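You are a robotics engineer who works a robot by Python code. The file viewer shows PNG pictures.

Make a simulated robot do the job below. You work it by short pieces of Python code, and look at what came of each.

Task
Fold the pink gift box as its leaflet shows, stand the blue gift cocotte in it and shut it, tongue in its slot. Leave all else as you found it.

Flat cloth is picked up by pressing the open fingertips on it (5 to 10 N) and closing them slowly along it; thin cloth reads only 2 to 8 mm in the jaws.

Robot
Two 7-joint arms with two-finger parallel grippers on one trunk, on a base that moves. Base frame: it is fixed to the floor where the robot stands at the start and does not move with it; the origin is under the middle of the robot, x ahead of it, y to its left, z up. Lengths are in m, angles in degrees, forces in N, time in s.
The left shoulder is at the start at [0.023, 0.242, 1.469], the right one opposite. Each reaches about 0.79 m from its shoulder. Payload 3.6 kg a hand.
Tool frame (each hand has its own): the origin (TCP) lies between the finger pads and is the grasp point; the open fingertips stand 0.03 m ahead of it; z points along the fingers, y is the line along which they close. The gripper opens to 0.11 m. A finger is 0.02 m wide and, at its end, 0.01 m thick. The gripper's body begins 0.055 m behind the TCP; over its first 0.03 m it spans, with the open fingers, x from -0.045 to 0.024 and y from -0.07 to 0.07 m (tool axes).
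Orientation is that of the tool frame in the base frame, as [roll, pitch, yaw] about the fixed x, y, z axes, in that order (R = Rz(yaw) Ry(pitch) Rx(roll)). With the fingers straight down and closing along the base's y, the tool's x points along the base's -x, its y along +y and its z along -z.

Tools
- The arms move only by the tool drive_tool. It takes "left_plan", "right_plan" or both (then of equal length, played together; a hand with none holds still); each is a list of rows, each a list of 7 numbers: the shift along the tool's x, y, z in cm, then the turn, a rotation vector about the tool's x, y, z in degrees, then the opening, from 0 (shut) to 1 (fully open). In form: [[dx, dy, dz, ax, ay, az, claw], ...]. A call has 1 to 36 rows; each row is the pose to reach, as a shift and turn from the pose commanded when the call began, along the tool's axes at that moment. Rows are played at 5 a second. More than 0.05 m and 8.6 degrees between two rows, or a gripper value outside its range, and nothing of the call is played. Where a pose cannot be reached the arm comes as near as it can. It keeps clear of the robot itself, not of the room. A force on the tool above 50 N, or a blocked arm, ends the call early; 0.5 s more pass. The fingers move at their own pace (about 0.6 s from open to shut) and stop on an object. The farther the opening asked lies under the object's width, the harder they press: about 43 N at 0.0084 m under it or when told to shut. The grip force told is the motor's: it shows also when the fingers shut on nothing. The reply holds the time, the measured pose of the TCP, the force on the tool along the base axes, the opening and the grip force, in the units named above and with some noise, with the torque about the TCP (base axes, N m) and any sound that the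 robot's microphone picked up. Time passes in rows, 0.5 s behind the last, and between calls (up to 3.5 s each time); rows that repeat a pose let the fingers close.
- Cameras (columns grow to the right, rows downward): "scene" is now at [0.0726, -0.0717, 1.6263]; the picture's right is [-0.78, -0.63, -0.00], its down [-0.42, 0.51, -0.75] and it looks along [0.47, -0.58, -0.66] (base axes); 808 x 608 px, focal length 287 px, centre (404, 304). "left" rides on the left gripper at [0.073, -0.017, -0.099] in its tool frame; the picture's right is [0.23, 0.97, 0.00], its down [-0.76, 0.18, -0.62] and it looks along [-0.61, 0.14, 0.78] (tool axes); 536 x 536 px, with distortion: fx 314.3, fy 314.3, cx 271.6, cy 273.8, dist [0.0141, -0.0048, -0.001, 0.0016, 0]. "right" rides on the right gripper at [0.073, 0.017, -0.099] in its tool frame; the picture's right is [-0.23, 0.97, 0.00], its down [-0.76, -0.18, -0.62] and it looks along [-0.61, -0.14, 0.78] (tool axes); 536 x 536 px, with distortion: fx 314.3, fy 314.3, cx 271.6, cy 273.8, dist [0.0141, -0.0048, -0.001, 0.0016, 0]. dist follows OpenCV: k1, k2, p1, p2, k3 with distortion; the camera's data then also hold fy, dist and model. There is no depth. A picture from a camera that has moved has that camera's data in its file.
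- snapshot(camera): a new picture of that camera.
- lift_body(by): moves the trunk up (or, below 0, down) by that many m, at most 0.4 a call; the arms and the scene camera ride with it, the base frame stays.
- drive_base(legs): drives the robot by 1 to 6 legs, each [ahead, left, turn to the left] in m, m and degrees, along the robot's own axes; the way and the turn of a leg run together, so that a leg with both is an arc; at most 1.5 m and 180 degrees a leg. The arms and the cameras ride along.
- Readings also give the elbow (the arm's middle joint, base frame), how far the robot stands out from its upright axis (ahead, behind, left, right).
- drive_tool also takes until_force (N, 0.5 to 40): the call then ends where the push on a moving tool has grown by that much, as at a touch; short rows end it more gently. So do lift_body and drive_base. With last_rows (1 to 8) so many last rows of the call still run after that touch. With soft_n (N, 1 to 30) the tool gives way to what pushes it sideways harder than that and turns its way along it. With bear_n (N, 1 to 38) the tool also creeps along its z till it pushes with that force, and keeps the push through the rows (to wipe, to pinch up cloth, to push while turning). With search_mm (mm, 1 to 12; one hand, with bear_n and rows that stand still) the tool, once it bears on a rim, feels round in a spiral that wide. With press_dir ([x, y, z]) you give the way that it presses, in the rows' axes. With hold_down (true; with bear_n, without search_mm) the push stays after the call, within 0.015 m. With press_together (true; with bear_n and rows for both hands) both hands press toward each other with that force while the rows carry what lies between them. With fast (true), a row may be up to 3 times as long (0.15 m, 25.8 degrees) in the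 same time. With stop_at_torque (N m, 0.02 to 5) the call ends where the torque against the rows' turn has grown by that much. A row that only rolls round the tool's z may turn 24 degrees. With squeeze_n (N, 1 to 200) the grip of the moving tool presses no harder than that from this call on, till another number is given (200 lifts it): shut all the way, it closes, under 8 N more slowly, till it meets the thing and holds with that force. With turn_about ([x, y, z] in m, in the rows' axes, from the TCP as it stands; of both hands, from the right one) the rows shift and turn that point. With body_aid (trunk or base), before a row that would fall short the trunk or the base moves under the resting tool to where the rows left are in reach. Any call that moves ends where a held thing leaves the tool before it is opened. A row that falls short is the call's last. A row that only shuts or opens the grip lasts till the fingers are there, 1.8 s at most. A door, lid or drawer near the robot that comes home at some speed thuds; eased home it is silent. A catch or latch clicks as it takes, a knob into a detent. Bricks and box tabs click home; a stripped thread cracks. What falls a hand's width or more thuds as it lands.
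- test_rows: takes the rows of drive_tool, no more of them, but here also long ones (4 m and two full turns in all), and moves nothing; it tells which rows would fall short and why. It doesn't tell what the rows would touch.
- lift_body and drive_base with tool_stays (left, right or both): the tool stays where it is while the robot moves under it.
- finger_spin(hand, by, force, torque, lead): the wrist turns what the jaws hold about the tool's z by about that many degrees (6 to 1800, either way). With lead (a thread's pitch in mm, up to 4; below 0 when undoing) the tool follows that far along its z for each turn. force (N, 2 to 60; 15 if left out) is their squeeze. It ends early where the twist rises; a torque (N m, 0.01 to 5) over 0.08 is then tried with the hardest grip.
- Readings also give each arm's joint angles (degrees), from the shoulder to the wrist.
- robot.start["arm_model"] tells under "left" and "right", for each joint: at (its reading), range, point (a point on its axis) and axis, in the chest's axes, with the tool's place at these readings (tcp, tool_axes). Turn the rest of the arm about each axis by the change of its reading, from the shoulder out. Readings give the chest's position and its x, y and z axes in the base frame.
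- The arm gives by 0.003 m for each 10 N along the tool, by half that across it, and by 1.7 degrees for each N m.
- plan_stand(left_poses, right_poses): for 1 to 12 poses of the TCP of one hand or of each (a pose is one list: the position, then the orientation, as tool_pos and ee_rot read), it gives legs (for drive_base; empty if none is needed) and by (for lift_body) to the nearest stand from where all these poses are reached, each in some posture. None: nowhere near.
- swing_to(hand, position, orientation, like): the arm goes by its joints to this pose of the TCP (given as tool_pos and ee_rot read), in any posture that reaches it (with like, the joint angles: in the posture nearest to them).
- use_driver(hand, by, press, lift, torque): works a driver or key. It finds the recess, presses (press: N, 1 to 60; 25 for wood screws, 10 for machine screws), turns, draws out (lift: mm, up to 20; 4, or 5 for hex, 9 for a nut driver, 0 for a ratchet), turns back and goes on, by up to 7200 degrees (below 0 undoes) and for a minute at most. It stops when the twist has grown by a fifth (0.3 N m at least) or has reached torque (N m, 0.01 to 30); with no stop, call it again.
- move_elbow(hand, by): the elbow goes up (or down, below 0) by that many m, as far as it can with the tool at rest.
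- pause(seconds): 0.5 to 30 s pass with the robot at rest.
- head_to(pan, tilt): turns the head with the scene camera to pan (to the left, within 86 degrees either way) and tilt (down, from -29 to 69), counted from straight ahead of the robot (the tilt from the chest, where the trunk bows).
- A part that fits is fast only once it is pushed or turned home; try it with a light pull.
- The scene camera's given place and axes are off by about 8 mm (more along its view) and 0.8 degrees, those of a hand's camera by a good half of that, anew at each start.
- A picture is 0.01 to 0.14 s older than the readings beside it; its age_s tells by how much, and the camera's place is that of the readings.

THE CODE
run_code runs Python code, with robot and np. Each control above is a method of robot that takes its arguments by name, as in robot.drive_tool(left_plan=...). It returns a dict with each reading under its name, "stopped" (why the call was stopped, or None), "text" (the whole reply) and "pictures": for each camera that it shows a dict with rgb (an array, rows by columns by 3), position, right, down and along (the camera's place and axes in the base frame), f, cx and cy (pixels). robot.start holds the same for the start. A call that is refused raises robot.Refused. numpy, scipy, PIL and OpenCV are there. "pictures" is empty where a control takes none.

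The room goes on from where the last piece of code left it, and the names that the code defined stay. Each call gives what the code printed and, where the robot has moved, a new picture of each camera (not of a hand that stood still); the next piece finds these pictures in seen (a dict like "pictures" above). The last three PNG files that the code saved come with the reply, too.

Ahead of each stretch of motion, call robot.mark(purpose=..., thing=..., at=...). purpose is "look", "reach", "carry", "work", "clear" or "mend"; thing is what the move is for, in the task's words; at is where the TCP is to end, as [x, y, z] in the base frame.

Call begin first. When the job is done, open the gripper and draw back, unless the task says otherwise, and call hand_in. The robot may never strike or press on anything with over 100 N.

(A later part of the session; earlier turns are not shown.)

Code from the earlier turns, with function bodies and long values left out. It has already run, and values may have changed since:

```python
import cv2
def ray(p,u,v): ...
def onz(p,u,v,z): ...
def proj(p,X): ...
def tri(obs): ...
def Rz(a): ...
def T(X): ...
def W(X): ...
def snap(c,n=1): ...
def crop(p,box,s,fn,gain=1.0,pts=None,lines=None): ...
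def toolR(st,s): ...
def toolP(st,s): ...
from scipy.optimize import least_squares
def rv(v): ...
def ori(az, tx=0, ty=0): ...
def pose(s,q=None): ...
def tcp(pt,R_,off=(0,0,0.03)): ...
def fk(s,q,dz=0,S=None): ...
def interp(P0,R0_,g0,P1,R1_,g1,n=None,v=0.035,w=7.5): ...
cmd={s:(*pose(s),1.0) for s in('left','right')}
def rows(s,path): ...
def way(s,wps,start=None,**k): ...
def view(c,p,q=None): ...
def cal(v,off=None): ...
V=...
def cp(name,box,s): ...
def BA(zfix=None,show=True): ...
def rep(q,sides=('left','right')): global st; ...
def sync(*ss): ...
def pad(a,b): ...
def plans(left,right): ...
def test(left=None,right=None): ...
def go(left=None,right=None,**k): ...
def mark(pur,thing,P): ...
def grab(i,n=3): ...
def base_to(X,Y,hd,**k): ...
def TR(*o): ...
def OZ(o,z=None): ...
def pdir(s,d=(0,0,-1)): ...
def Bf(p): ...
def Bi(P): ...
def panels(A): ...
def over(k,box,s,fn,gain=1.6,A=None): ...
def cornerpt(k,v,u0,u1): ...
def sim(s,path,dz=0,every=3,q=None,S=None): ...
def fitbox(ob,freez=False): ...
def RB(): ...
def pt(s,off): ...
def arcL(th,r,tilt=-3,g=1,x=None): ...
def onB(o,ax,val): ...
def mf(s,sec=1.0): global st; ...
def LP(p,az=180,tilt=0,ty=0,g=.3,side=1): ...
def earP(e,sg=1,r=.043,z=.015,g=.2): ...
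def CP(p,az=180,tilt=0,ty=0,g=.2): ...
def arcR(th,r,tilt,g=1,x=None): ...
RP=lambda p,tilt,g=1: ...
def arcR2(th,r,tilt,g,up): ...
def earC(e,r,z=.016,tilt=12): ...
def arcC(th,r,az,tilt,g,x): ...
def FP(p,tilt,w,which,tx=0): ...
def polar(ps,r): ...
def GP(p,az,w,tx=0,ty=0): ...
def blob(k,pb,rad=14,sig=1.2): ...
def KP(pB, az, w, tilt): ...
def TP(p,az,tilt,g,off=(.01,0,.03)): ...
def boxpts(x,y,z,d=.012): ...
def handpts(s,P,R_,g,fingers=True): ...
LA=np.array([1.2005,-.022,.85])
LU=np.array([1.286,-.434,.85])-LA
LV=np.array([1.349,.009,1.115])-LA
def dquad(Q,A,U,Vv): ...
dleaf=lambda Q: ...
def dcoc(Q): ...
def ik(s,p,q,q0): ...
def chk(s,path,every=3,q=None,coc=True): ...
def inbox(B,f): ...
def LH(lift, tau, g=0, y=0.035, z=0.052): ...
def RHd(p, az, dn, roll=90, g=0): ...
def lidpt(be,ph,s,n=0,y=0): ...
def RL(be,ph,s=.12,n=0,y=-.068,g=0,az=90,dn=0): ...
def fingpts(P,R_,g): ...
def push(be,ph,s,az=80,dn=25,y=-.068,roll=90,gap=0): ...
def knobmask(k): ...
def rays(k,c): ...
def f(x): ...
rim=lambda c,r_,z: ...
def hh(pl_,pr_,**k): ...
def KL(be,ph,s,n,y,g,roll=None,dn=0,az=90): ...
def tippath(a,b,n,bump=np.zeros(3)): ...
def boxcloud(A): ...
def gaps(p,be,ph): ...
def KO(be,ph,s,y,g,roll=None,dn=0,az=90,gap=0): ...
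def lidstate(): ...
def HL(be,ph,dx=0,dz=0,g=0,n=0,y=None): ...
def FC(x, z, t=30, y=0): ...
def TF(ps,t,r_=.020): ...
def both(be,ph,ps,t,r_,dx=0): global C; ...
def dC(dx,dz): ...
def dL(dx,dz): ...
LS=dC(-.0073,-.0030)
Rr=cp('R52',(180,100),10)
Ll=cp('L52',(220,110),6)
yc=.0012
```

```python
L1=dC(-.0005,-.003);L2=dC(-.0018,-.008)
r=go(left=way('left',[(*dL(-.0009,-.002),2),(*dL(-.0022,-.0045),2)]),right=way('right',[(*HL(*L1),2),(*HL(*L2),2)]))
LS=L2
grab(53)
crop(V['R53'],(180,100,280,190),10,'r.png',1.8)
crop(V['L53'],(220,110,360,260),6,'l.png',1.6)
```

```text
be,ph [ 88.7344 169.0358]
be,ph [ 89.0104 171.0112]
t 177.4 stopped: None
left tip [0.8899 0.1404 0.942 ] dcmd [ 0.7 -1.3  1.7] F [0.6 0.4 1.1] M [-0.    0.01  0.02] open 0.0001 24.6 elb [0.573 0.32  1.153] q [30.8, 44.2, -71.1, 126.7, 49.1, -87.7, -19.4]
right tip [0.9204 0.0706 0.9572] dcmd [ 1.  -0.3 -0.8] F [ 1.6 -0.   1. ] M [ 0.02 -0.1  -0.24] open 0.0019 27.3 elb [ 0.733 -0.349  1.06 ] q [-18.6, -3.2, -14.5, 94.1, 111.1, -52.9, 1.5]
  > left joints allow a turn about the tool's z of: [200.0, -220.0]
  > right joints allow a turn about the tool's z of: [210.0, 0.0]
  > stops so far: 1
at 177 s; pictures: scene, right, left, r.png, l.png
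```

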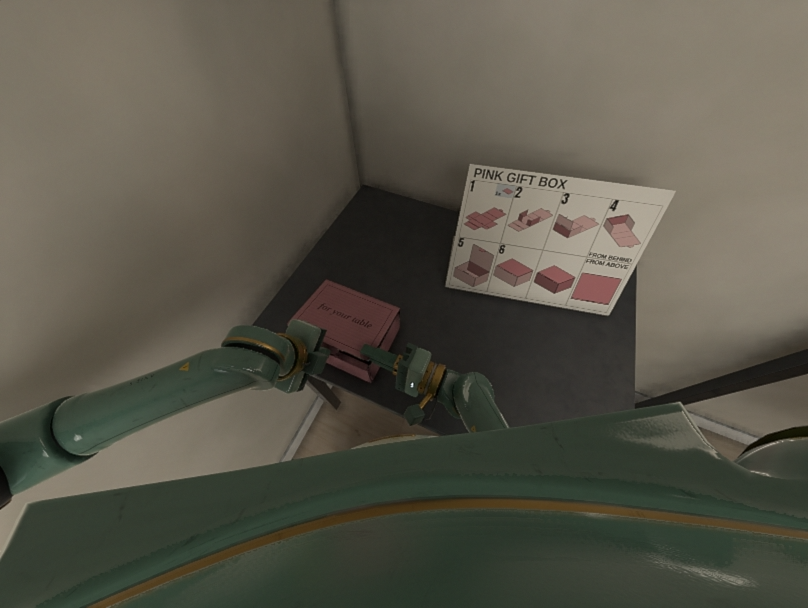

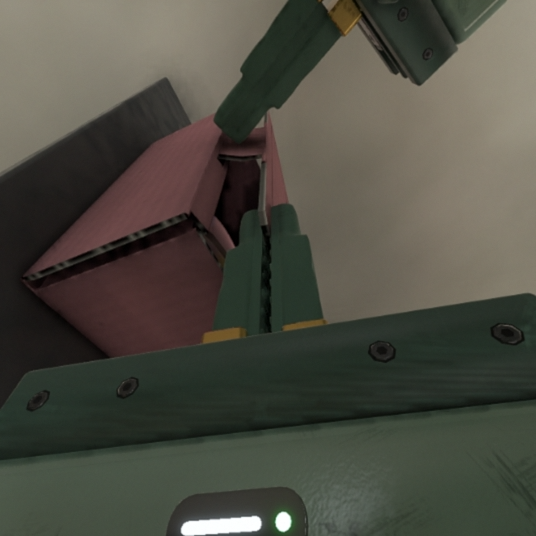

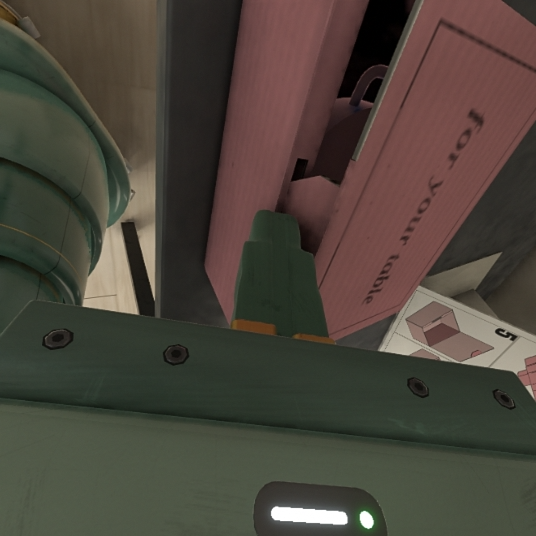

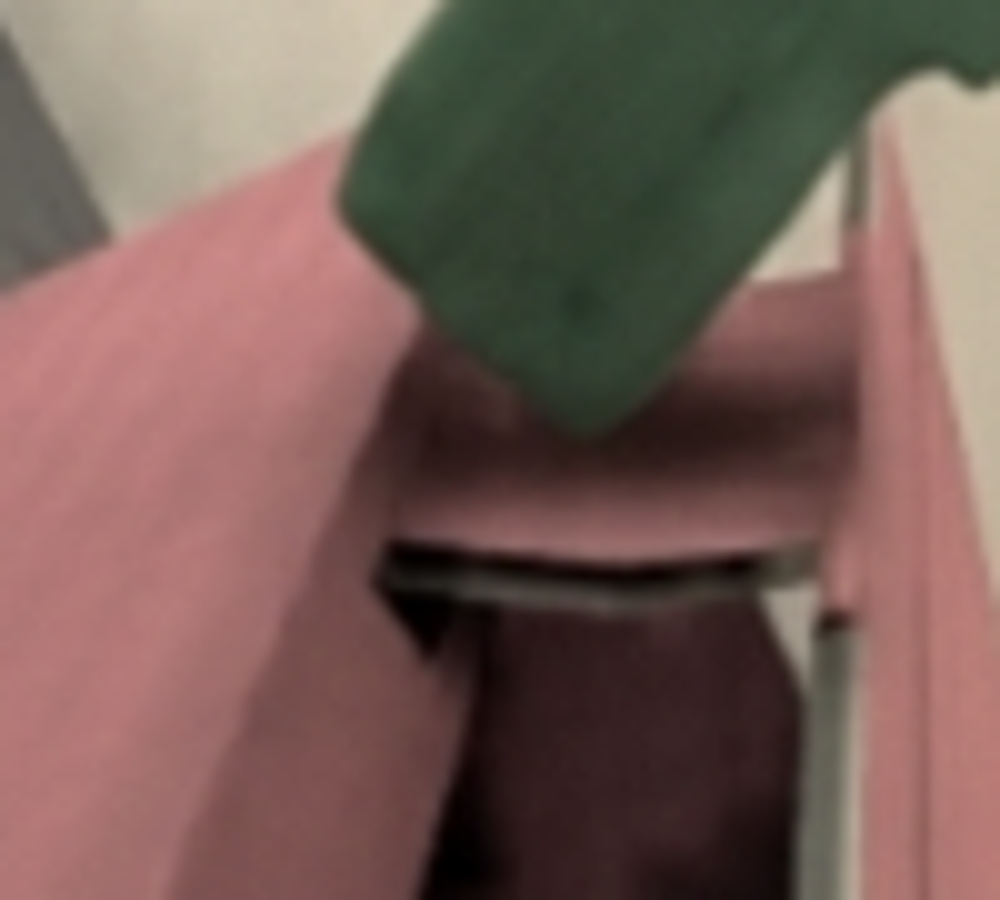

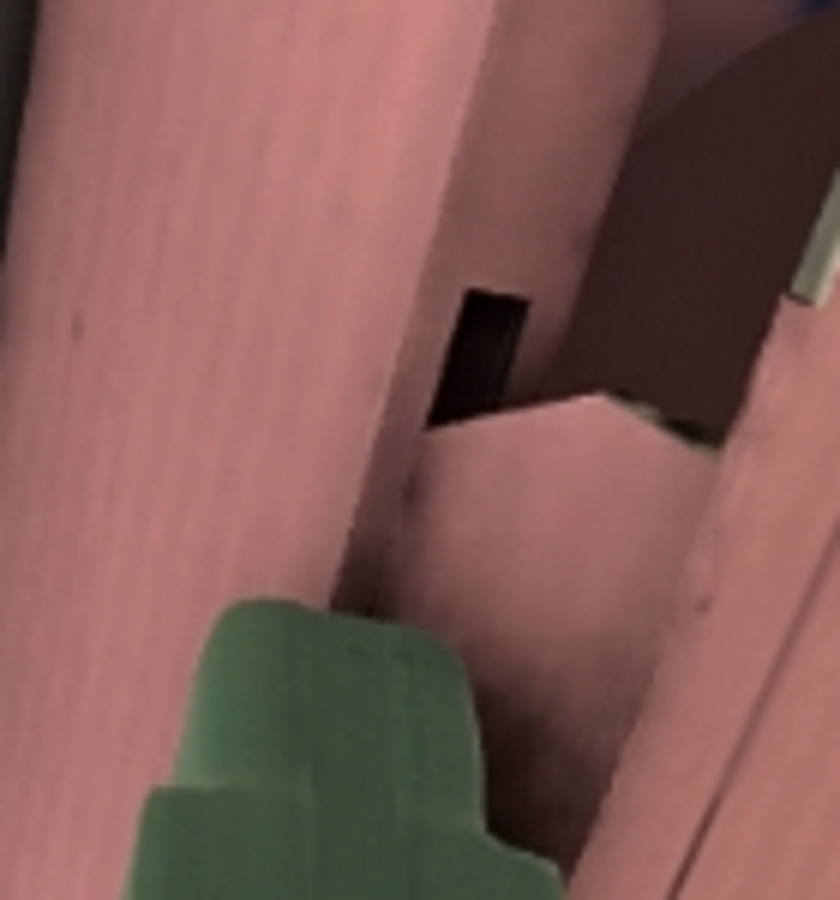

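```python
LS=[89.8,173.3]
top=CP([-.058,.001,.1085],90,0,-10,0)
pl=[cmd['left']]+way('left',[(*FC(-.080,.106,23),1),(*FC(-.074,.120,19),1),(*CP([-.064,.001,.119],90,0,-13,0),1),(*top,2)])
pr=way('right',[(*HL(*LS),2)])
chk('left',pl,2,coc=False)
mark('work','pink gift box, tongue into its slot',top[0])
r=go(left=pl,right=pr)
grab(54)
crop(V['R54'],(170,80,330,280),5,'r.png',1.8)
crop(V['L54'],(150,60,400,300),4,'l.png',1.6)
```

```text
l 1 [ 32.  45. -71. 129.  54. -92. -18.] e0.0 elb [0.574 0.328 1.158] leaf 0.362/0.439  tab 0.099/0.210
l 3 [  44.   38.  -72.  122.   75. -105.  -13.] e0.1 elb [0.635 0.328 1.17 ] leaf 0.346/0.407  tab 0.117/0.235
l 5 [  45.   35.  -73.  117.   78. -106.  -14.] e0.1 elb [0.647 0.323 1.168] leaf 0.332/0.391  tab 0.107/0.227
t 179.0 stopped: None
left tip [0.9141 0.1412 0.9596] dcmd [ 2.  -1.3  0.5] F [0.3 0.3 0.4] M [ 0.02  0.05 -0.05] open 0.0001 24.5 elb [0.647 0.315 1.167] q [43.2, 34.9, -70.7, 117.0, 78.3, -107.7, -14.5]
right tip [0.9202 0.0709 0.953 ] dcmd [ 2.8 -0.   0. ] F [ 1.7 -1.2  0. ] M [-0.04 -0.1  -0.37] open 0.0019 25.9 elb [ 0.733 -0.348  1.061] q [-18.3, -2.8, -15.1, 92.9, 112.5, -52.4, -2.5]
  > left joints allow a turn about the tool's z of: [160.0, -190.0]
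  > right joints allow a turn about the tool's z of: [210.0, 0.0]
  > stops so far: 1
at 179 s; pictures: scene, right, left, r.png, l.png
```

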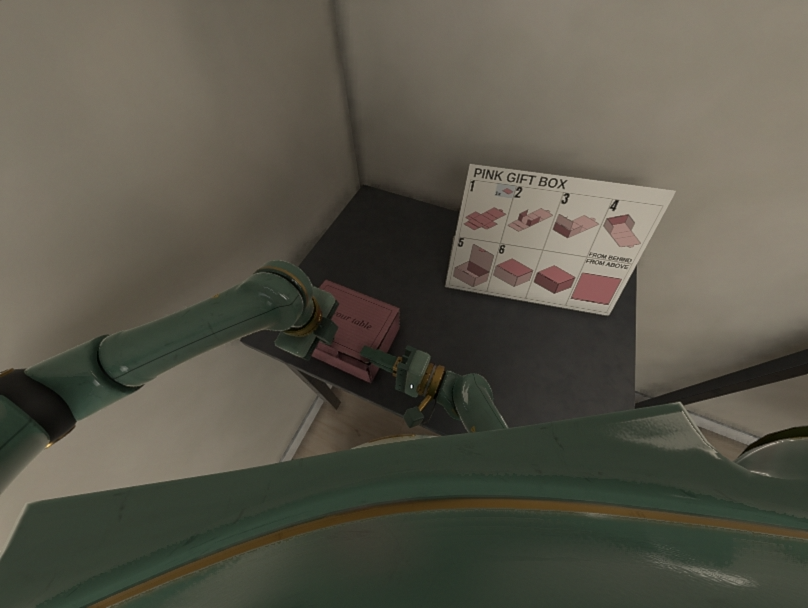

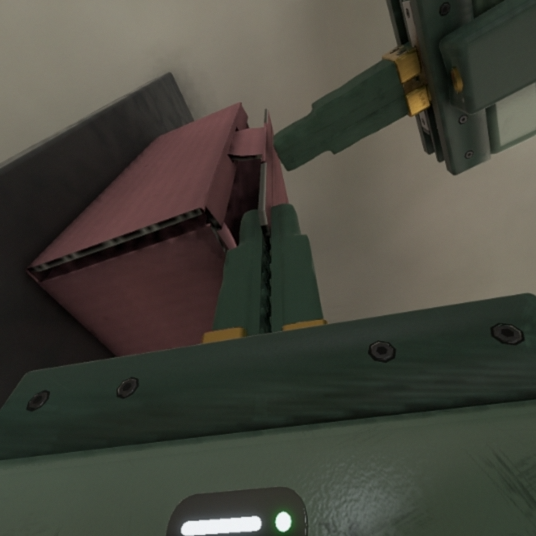

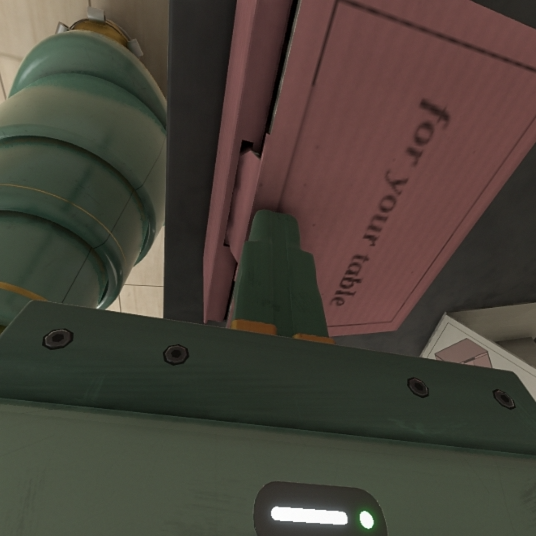

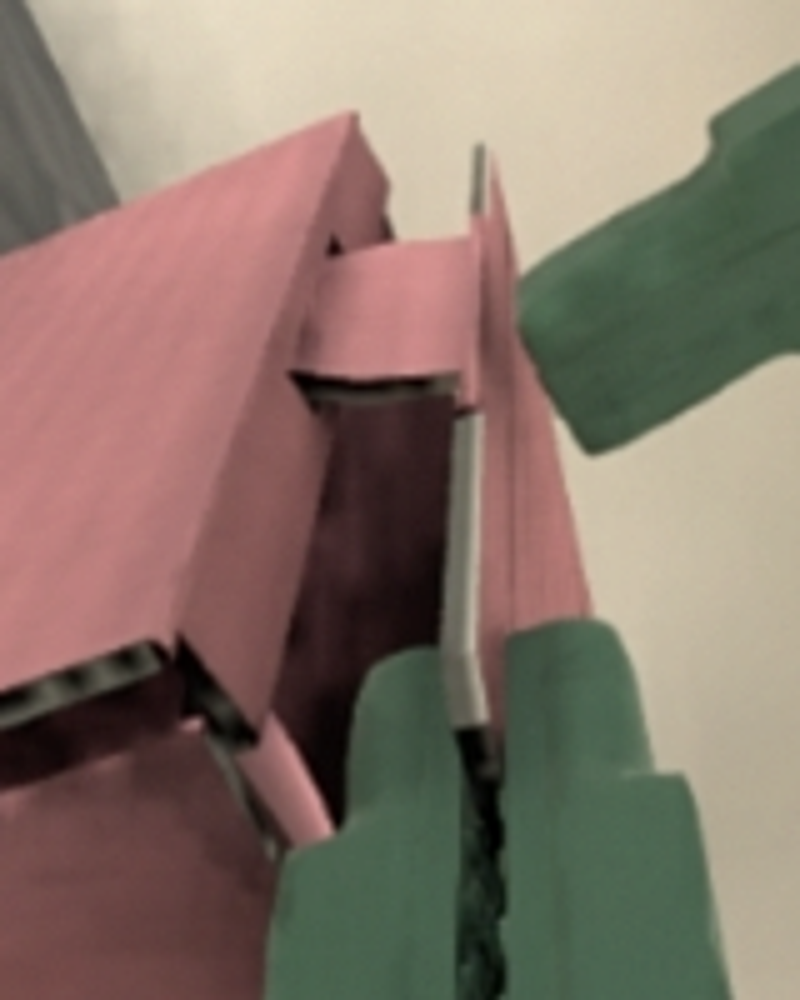

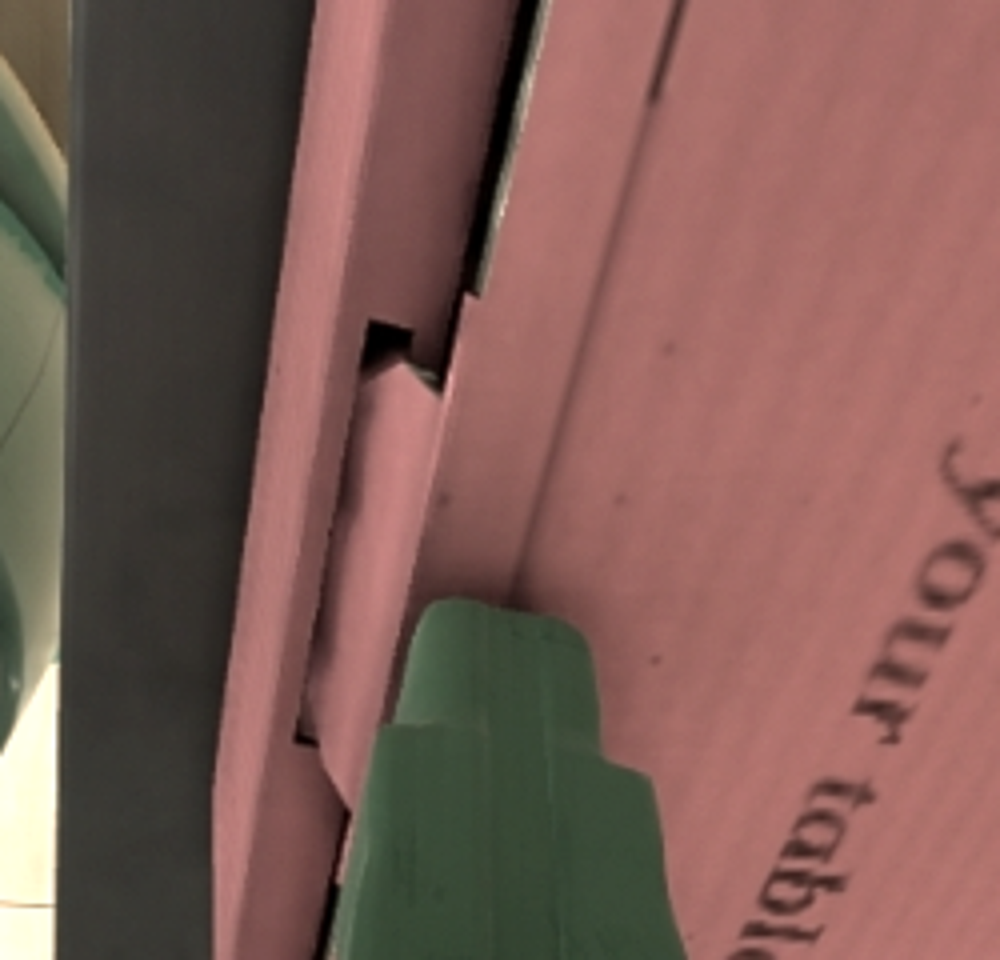

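```python
P,R_,_=cmd['right']
pr=[(P,R_,0),(P+[0,0,.0035],R_,.125),(P+[0,-.003,.0045],R_,.125),(P+[0,-.02,.0045],R_,.125),(P+[0,-.045,.005],R_,.125),(P+[0,-.07,.008],R_,.2)]
pl=[CP([-.0595,.001,.1055],90,0,-10,0)]
mark('clear','pink gift box, lid',pr[-1][0])
r=go(left=pl,right=pr)
grab(55)
crop(V['R55'],(170,80,330,240),5.5,'r.png',1.8)
crop(V['L55'],(150,60,400,300),4,'l.png',1.6)
```

```text
t 180.7 stopped: None
left tip [0.9118 0.1422 0.9592] dcmd [ 1.1 -0.3  3.1] F [-0.5 -1.   1.1] M [-0.07 -0.01 -0.03] open 0.0001 25.0 elb [0.644 0.32  1.162] q [42.9, 35.0, -70.8, 117.1, 77.7, -107.3, -14.7]
right tip [ 0.9174 -0.0004  0.9609] dcmd [ 0.1 -1.3  0.2] F [-0.   0.3 -0.9] M [ 0.03 -0.02  0.  ] open 0.0221 0.1 elb [ 0.722 -0.406  1.076] q [-26.0, 4.9, -11.4, 101.6, 119.2, -55.9, -1.2]
  > left joints allow a turn about the tool's z of: [160.0, -210.0]
  > right joints allow a turn about the tool's z of: [210.0, -60.0]
  > stops so far: 1
at 181 s; pictures: scene, right, r.png, l.png
```

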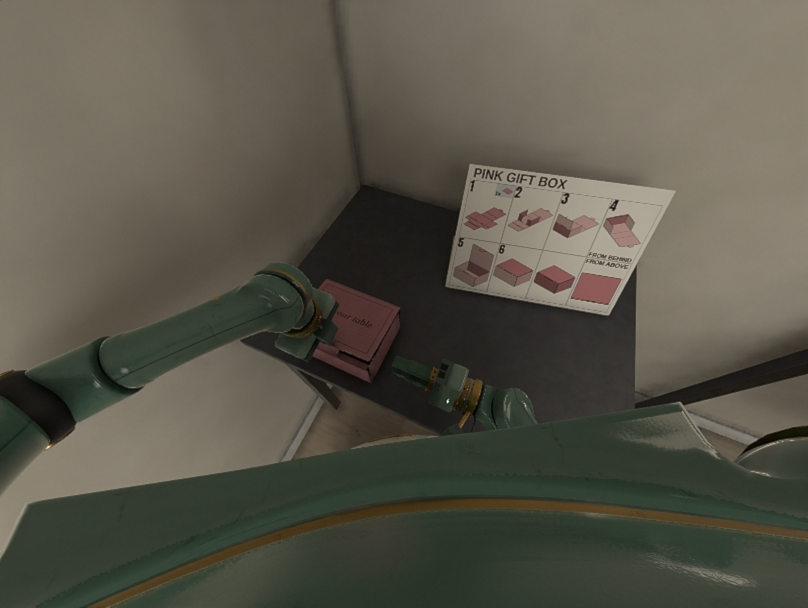

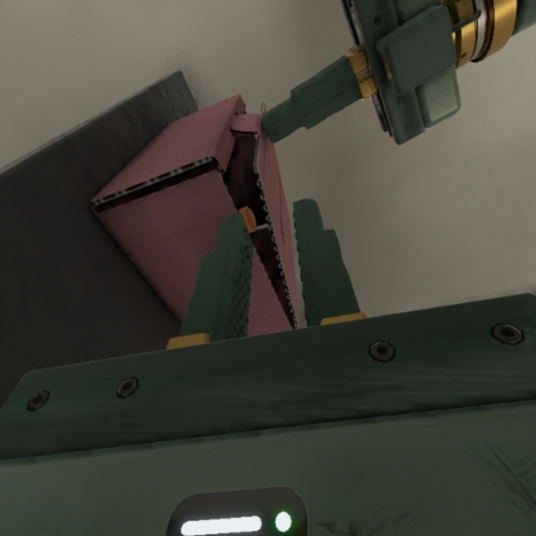

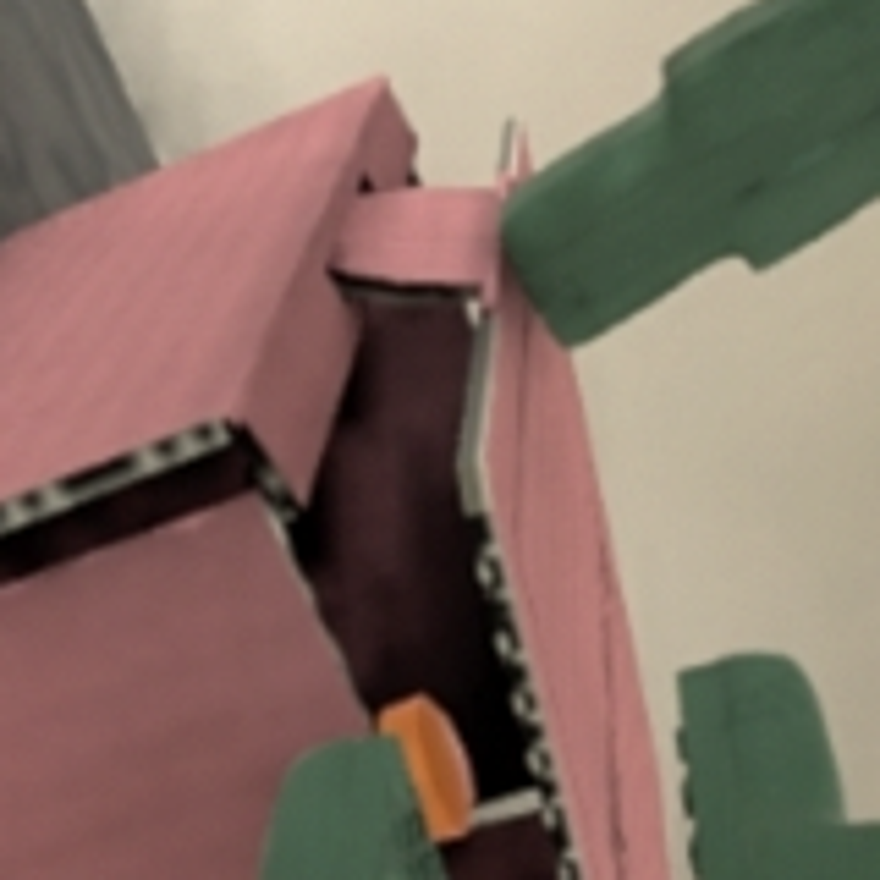

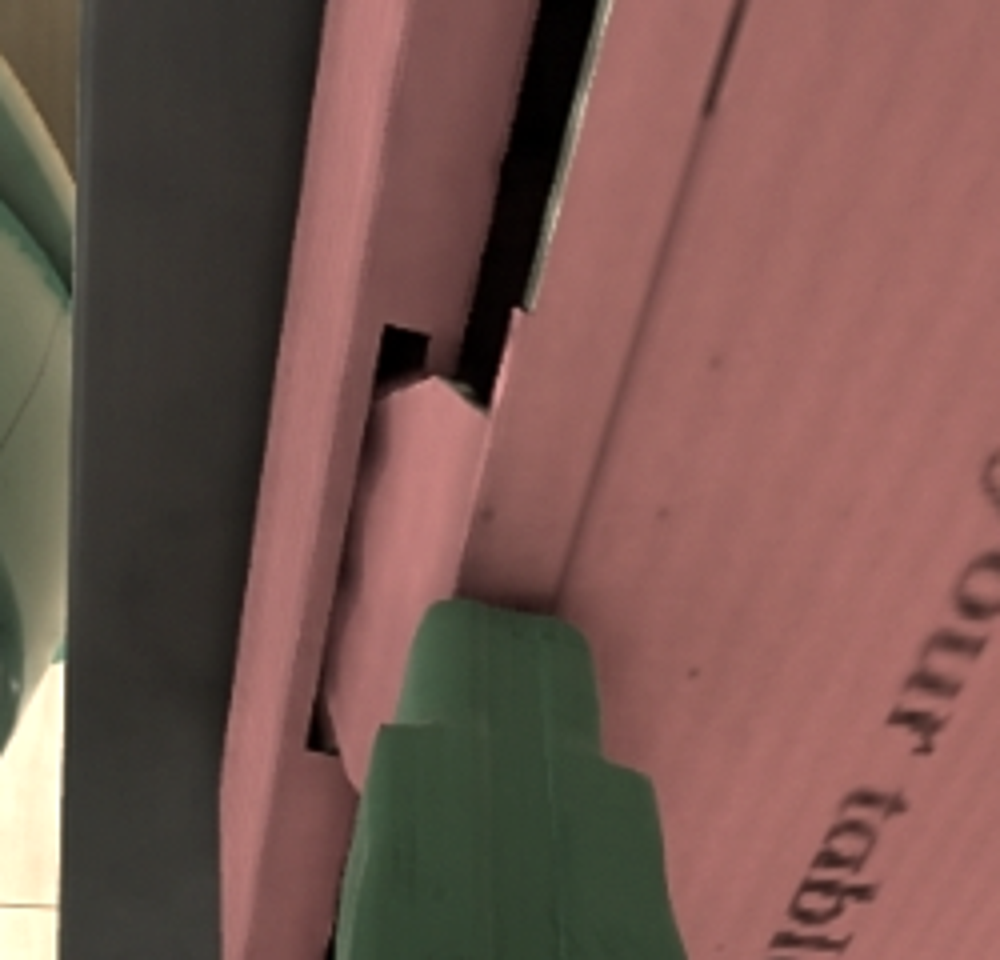

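```python
hm=CP([-.0635,.001,.0855],90,0,-8,0)
mark('work','pink gift box, lid shut',hm[0])
r=go(left=way('left',[(*hm,6)]),until_force=11)
grab(56)
crop(V['R56'],(170,80,330,240),5.5,'r.png',1.8)
crop(V['L56'],(150,60,400,300),4,'l.png',1.6)
```

```text
t 182.6 stopped: stopped in row 6 (left hand): the force on the tool changed by as much as was asked; the commanded pose now lies on the row's line, as far along as the tool got
left tip [0.9077 0.1414 0.9422] dcmd [ 0.9 -1.2  6. ] F [-0.6  0.2  3. ] M [-0.01  0.02 -0.03] open 0.0001 24.1 elb [0.644 0.314 1.159] q [42.2, 34.2, -71.8, 114.7, 77.4, -107.0, -15.6]
right tip [ 0.9173 -0.0006  0.9609] dcmd [-0.  -1.5  0.1] F [-0.9  0.1  0. ] M [-0.02  0.   -0.02] open 0.0221 0.1 elb [ 0.722 -0.406  1.076] q [-26.0, 4.8, -11.4, 101.5, 119.4, -56.1, -1.4]
  > left joints allow a turn about the tool's z of: [160.0, -220.0]
  > heard: click
  > stops so far: 1
  > stopped in row 6 (left hand): the force on the tool changed by as much as was asked; the commanded pose now lies on the row's line, as far along as the tool got
at 183 s; pictures: scene, left, r.png, l.png
```

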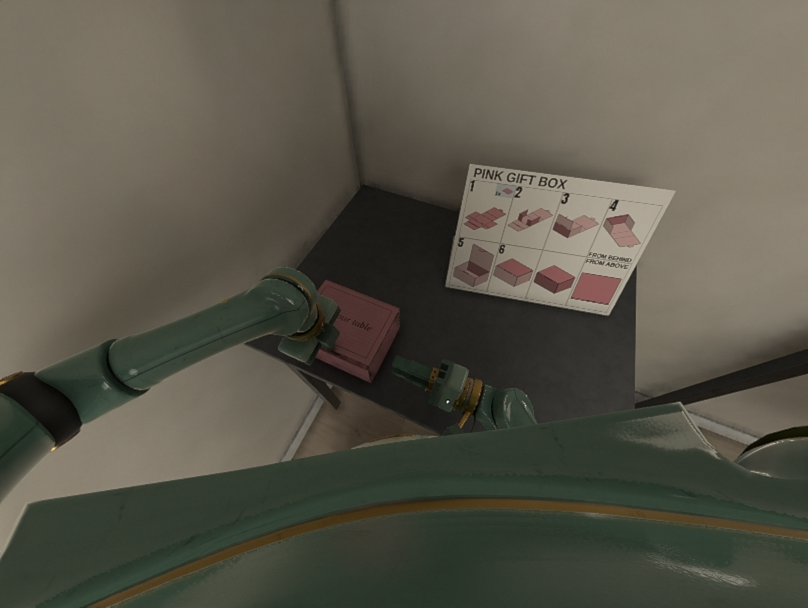

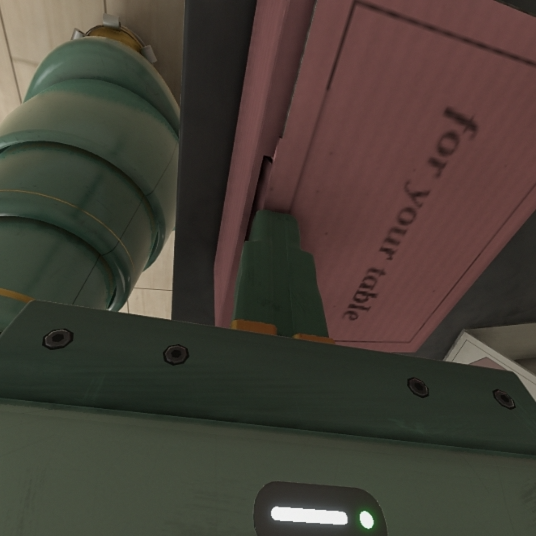

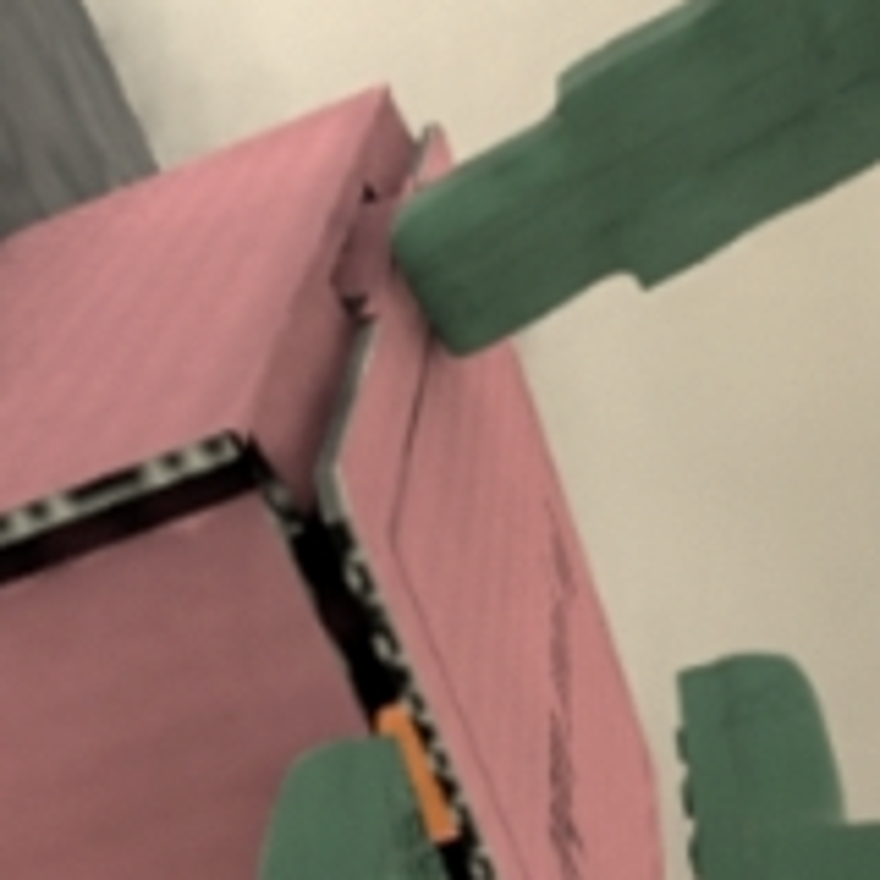

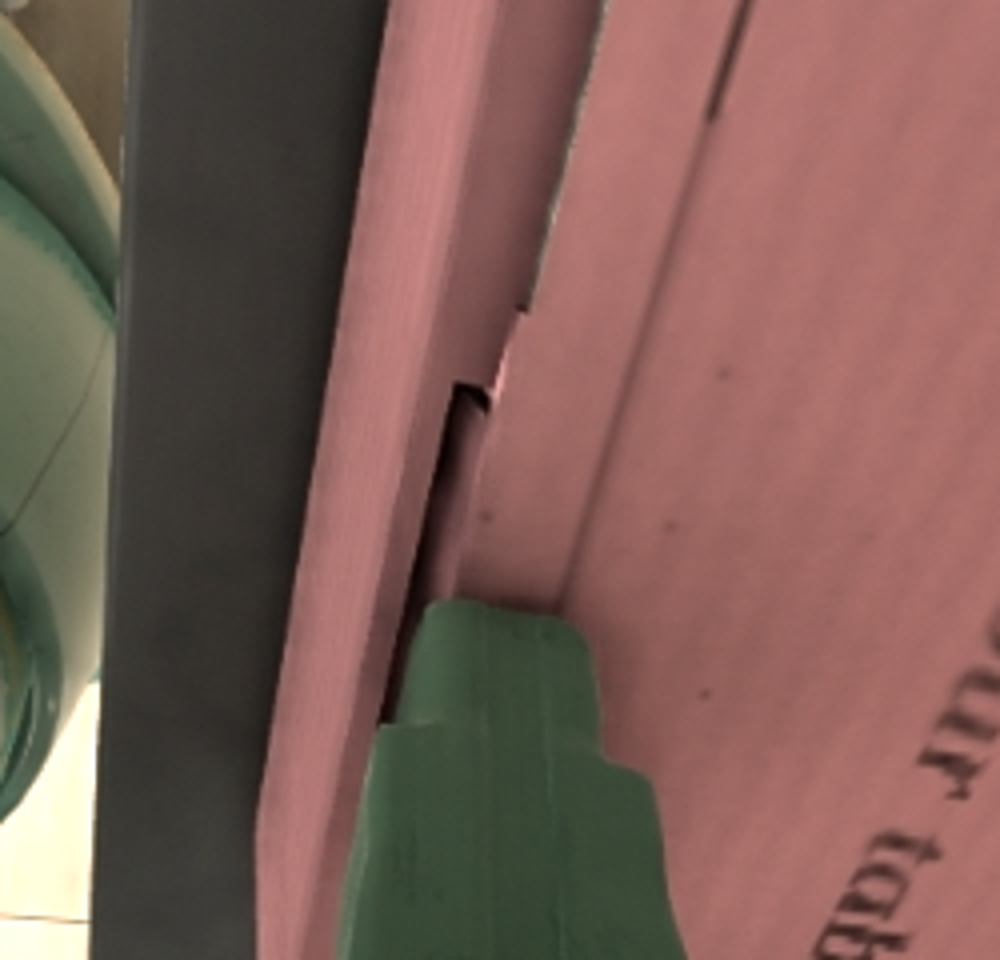

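```python
sync()
P,R_,_=cmd['left']
lf=CP([-.068,-.03,.195],90,0,-8,.6)
pl=way('left',[(P+[0,0,.012],R_,0,1),(*lf,5)])
P,R_,_=cmd['right']
pr=[cmd['right']]+way('right',[(P+[0,-.07,.05],R_,.6,5)])
q=chk('left',pl,3,coc=False);chk('right',pr,3,coc=False)
assert fk('left',q)[2][3][1]<.338
mark('clear','pink gift box',lf[0])
r=go(left=pl,right=pr)
grab(57)
crop(V['R57'],(130,60,330,260),4.5,'r.png',1.8)
crop(V['L57'],(130,0,480,300),3,'l.png',1.6)
crop(V['S57'],(220,190,500,420),3.6,'s.png',1.6)
```

```text
l 2 [  49.   34.  -73.  121.   87. -115.   -6.] e0.0 elb [0.663 0.325 1.179] leaf 0.339/0.401  tab 0.138/0.259
l 5 [  60.   33.  -77.  127.   99. -119.    6.] e0.1 elb [0.695 0.337 1.22 ] leaf 0.343/0.424  tab 0.190/0.314
r 2 [-30.   9.  -9. 108. 121. -56.   2.] e0.0 elb [ 0.717 -0.433  1.084] leaf 0.255/0.291  tab 0.066/0.081
r 5 [-36.  14.  -5. 117. 124. -57.   4.] e0.0 elb [ 0.709 -0.471  1.105] leaf 0.274/0.311  tab 0.096/0.111
t 184.4 stopped: None
left tip [0.9029 0.1114 1.0462] dcmd [ 0.6 -0.2  0.5] F [-0.2 -0.5 -0.5] M [ 0.03 -0.02  0.  ] open 0.0658 0.1 elb [0.688 0.334 1.213] q [57.8, 32.6, -74.7, 127.1, 99.2, -121.9, 6.8]
right tip [ 0.917  -0.0712  1.0117] dcmd [-0.3 -0.6  0.8] F [-0.3  0.5  0. ] M [ 0.   -0.01 -0.01] open 0.0659 0.0 elb [ 0.711 -0.471  1.108] q [-36.5, 14.0, -5.7, 116.7, 124.3, -56.1, 4.0]
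  > left joints allow a turn about the tool's z of: [190.0, -160.0]
  > right joints allow a turn about the tool's z of: [210.0, -110.0]
  > stops so far: 1
at 184 s; pictures: scene, right, left, r.png, l.png, s.png
```

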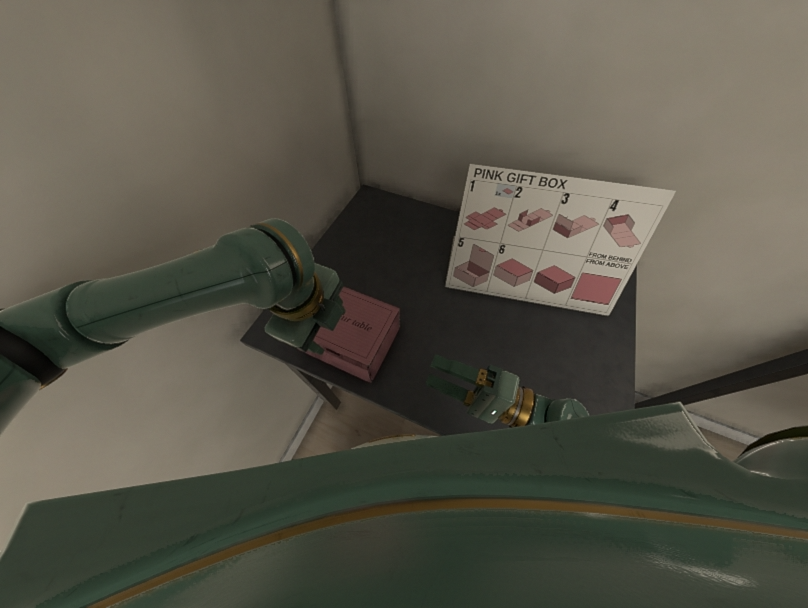

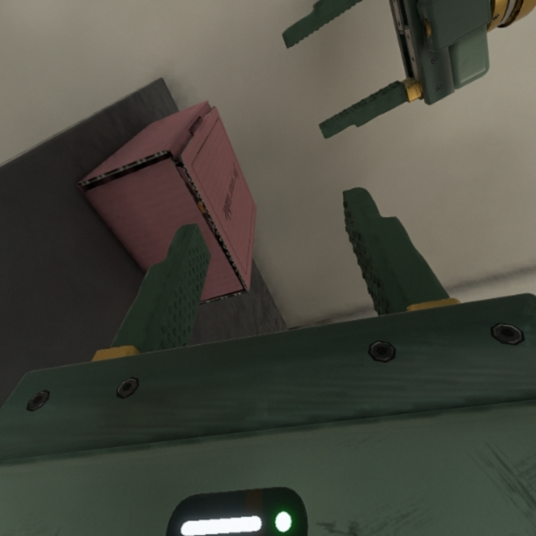

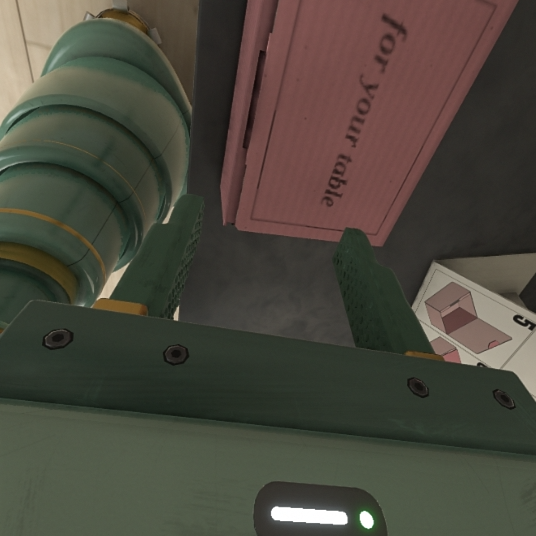

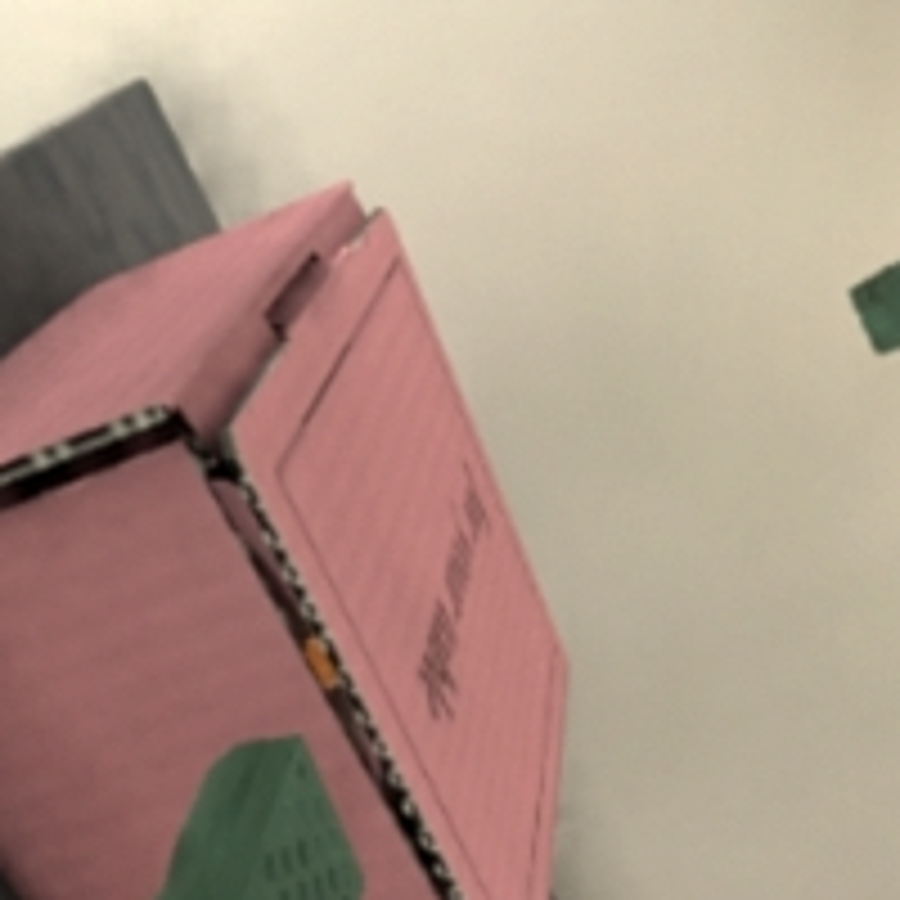

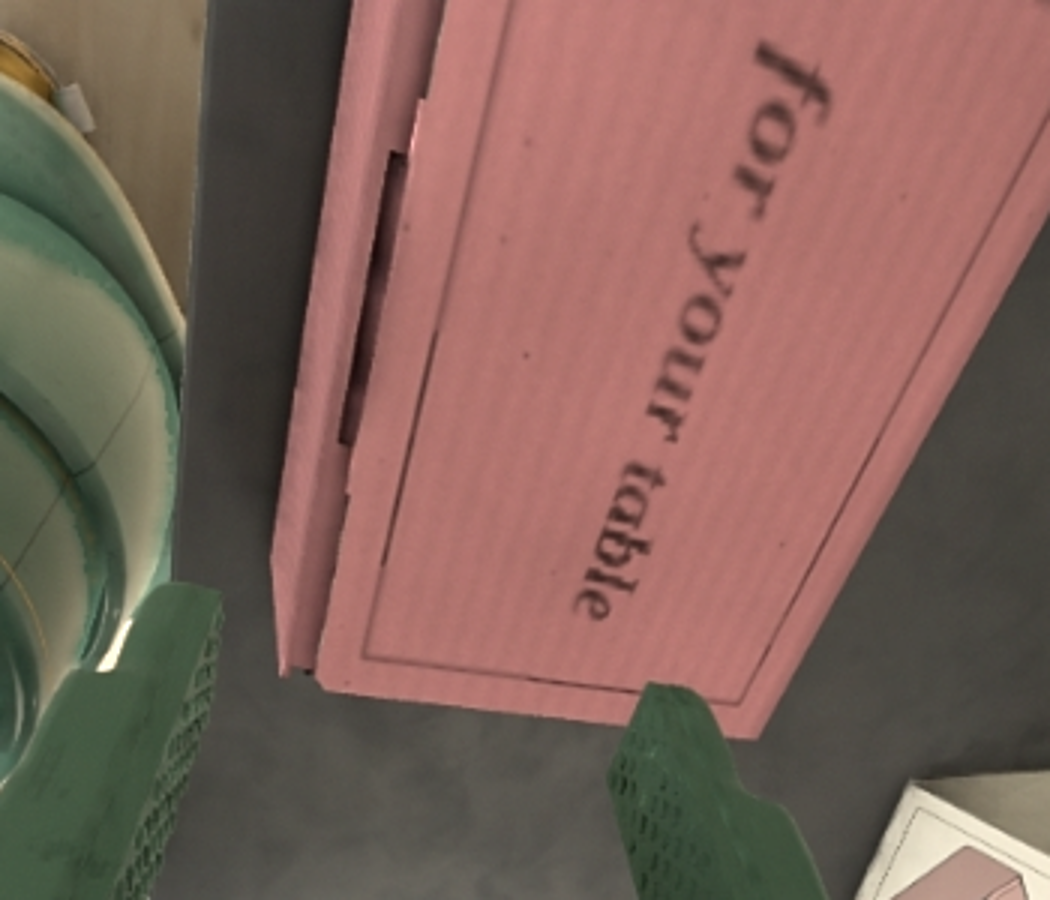

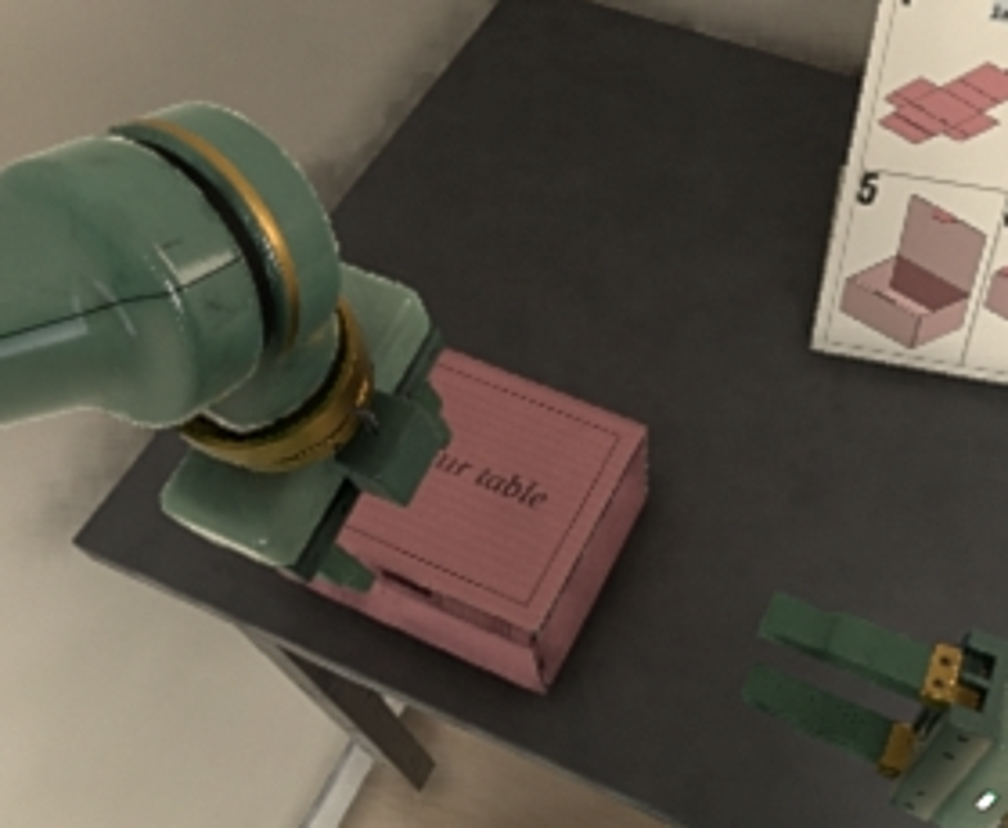

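```python
st=robot.pause(seconds=4)
grab(58)
Rr=cp('R57',(130,60),4.5);Ll=cp('L57',(130,0),3)
print('lid front right',Bi(TR(Rr(226,431),Ll(317,675))),'slot FR',Bi(TR(Rr(263,314),Ll(338,442))))
g=lambda k,b:cv2.cvtColor(V[k]['rgb'].astype(np.uint8),cv2.COLOR_RGB2GRAY)[b[1]:b[3],b[0]:b[2]].astype(np.float32)
for n_,b in(('lid',(190,125,235,215)),('wall',(100,140,160,190))):
    print(n_,cv2.findTransformECC(g('R57',b),g('R58',b),np.eye(2,3,dtype=np.float32),cv2.MOTION_TRANSLATION)[1][:,2])
crop(V['R58'],(60,60,320,320),3.6,'r.png',1.8)
crop(V['S58'],(220,130,720,440),2.2,'s.png',1.4,pts=proj(V['S58'],np.array([LA,LA+LU,LA+LV])))
```

```text
[0.9006 0.0507 0.9416] [[0.3, 0.3], [-0.3, -0.1]]
[0.8961 0.1129 0.9372] [[0.4, 0.6], [-0.8, -0.3]]
lid front right [-0.0693 -0.091   0.0909] slot FR [-0.074  -0.0287  0.0865]
lid [-0.2998  0.0331]
wall [-0.2952  0.0499]
at 188 s; pictures: scene, r.png, s.png
```

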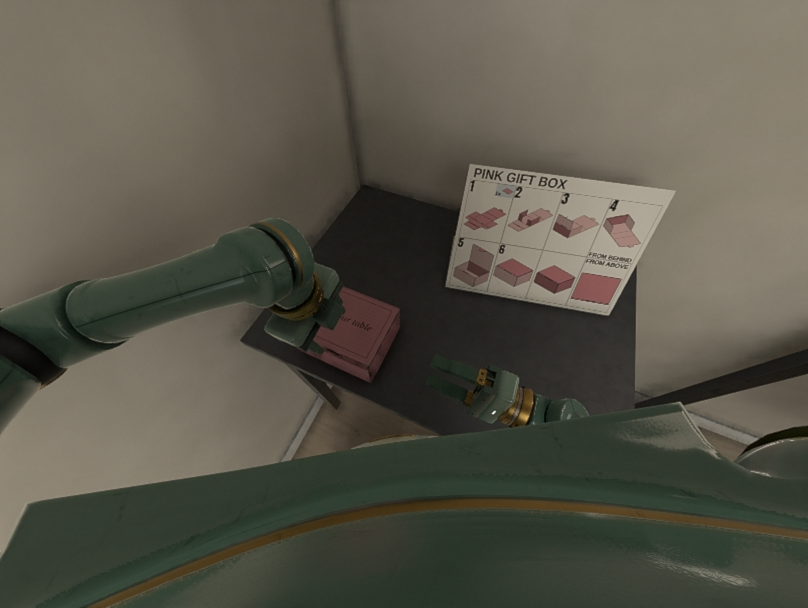

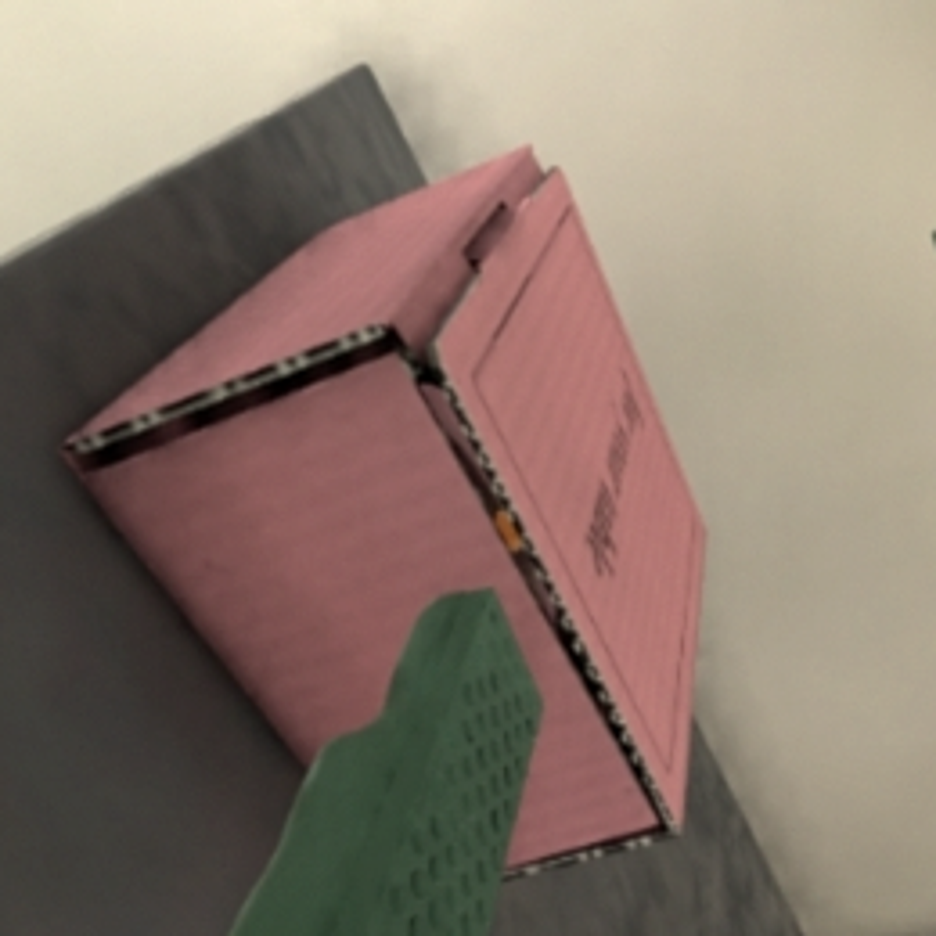

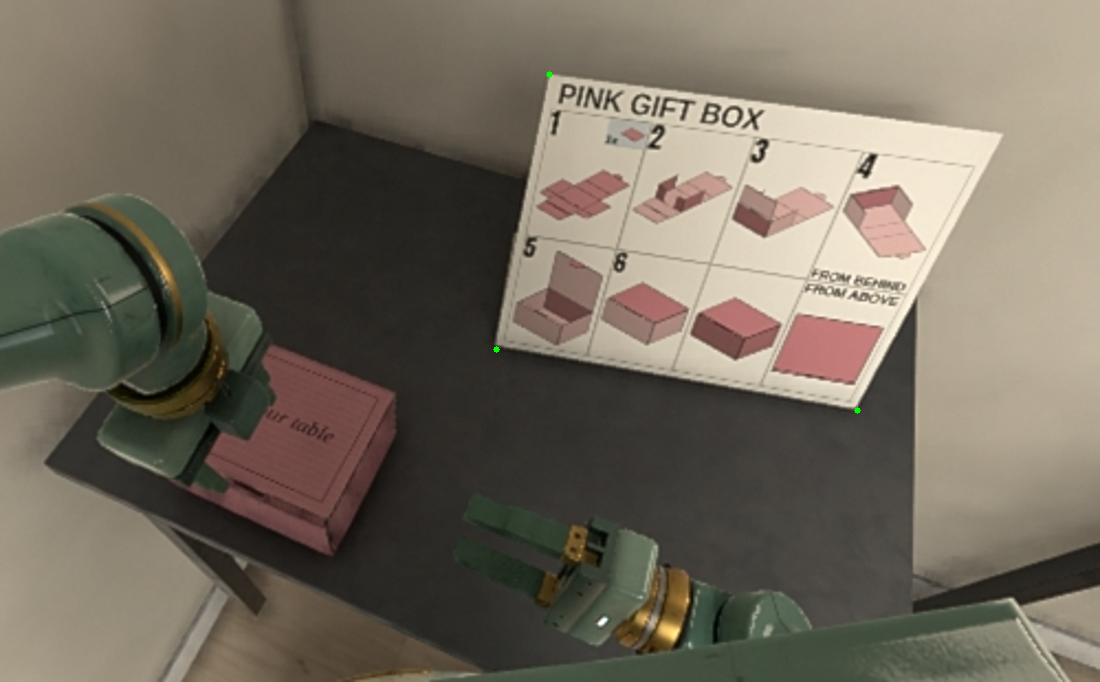

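Request:
hand_in()

```text
Handed in.
```

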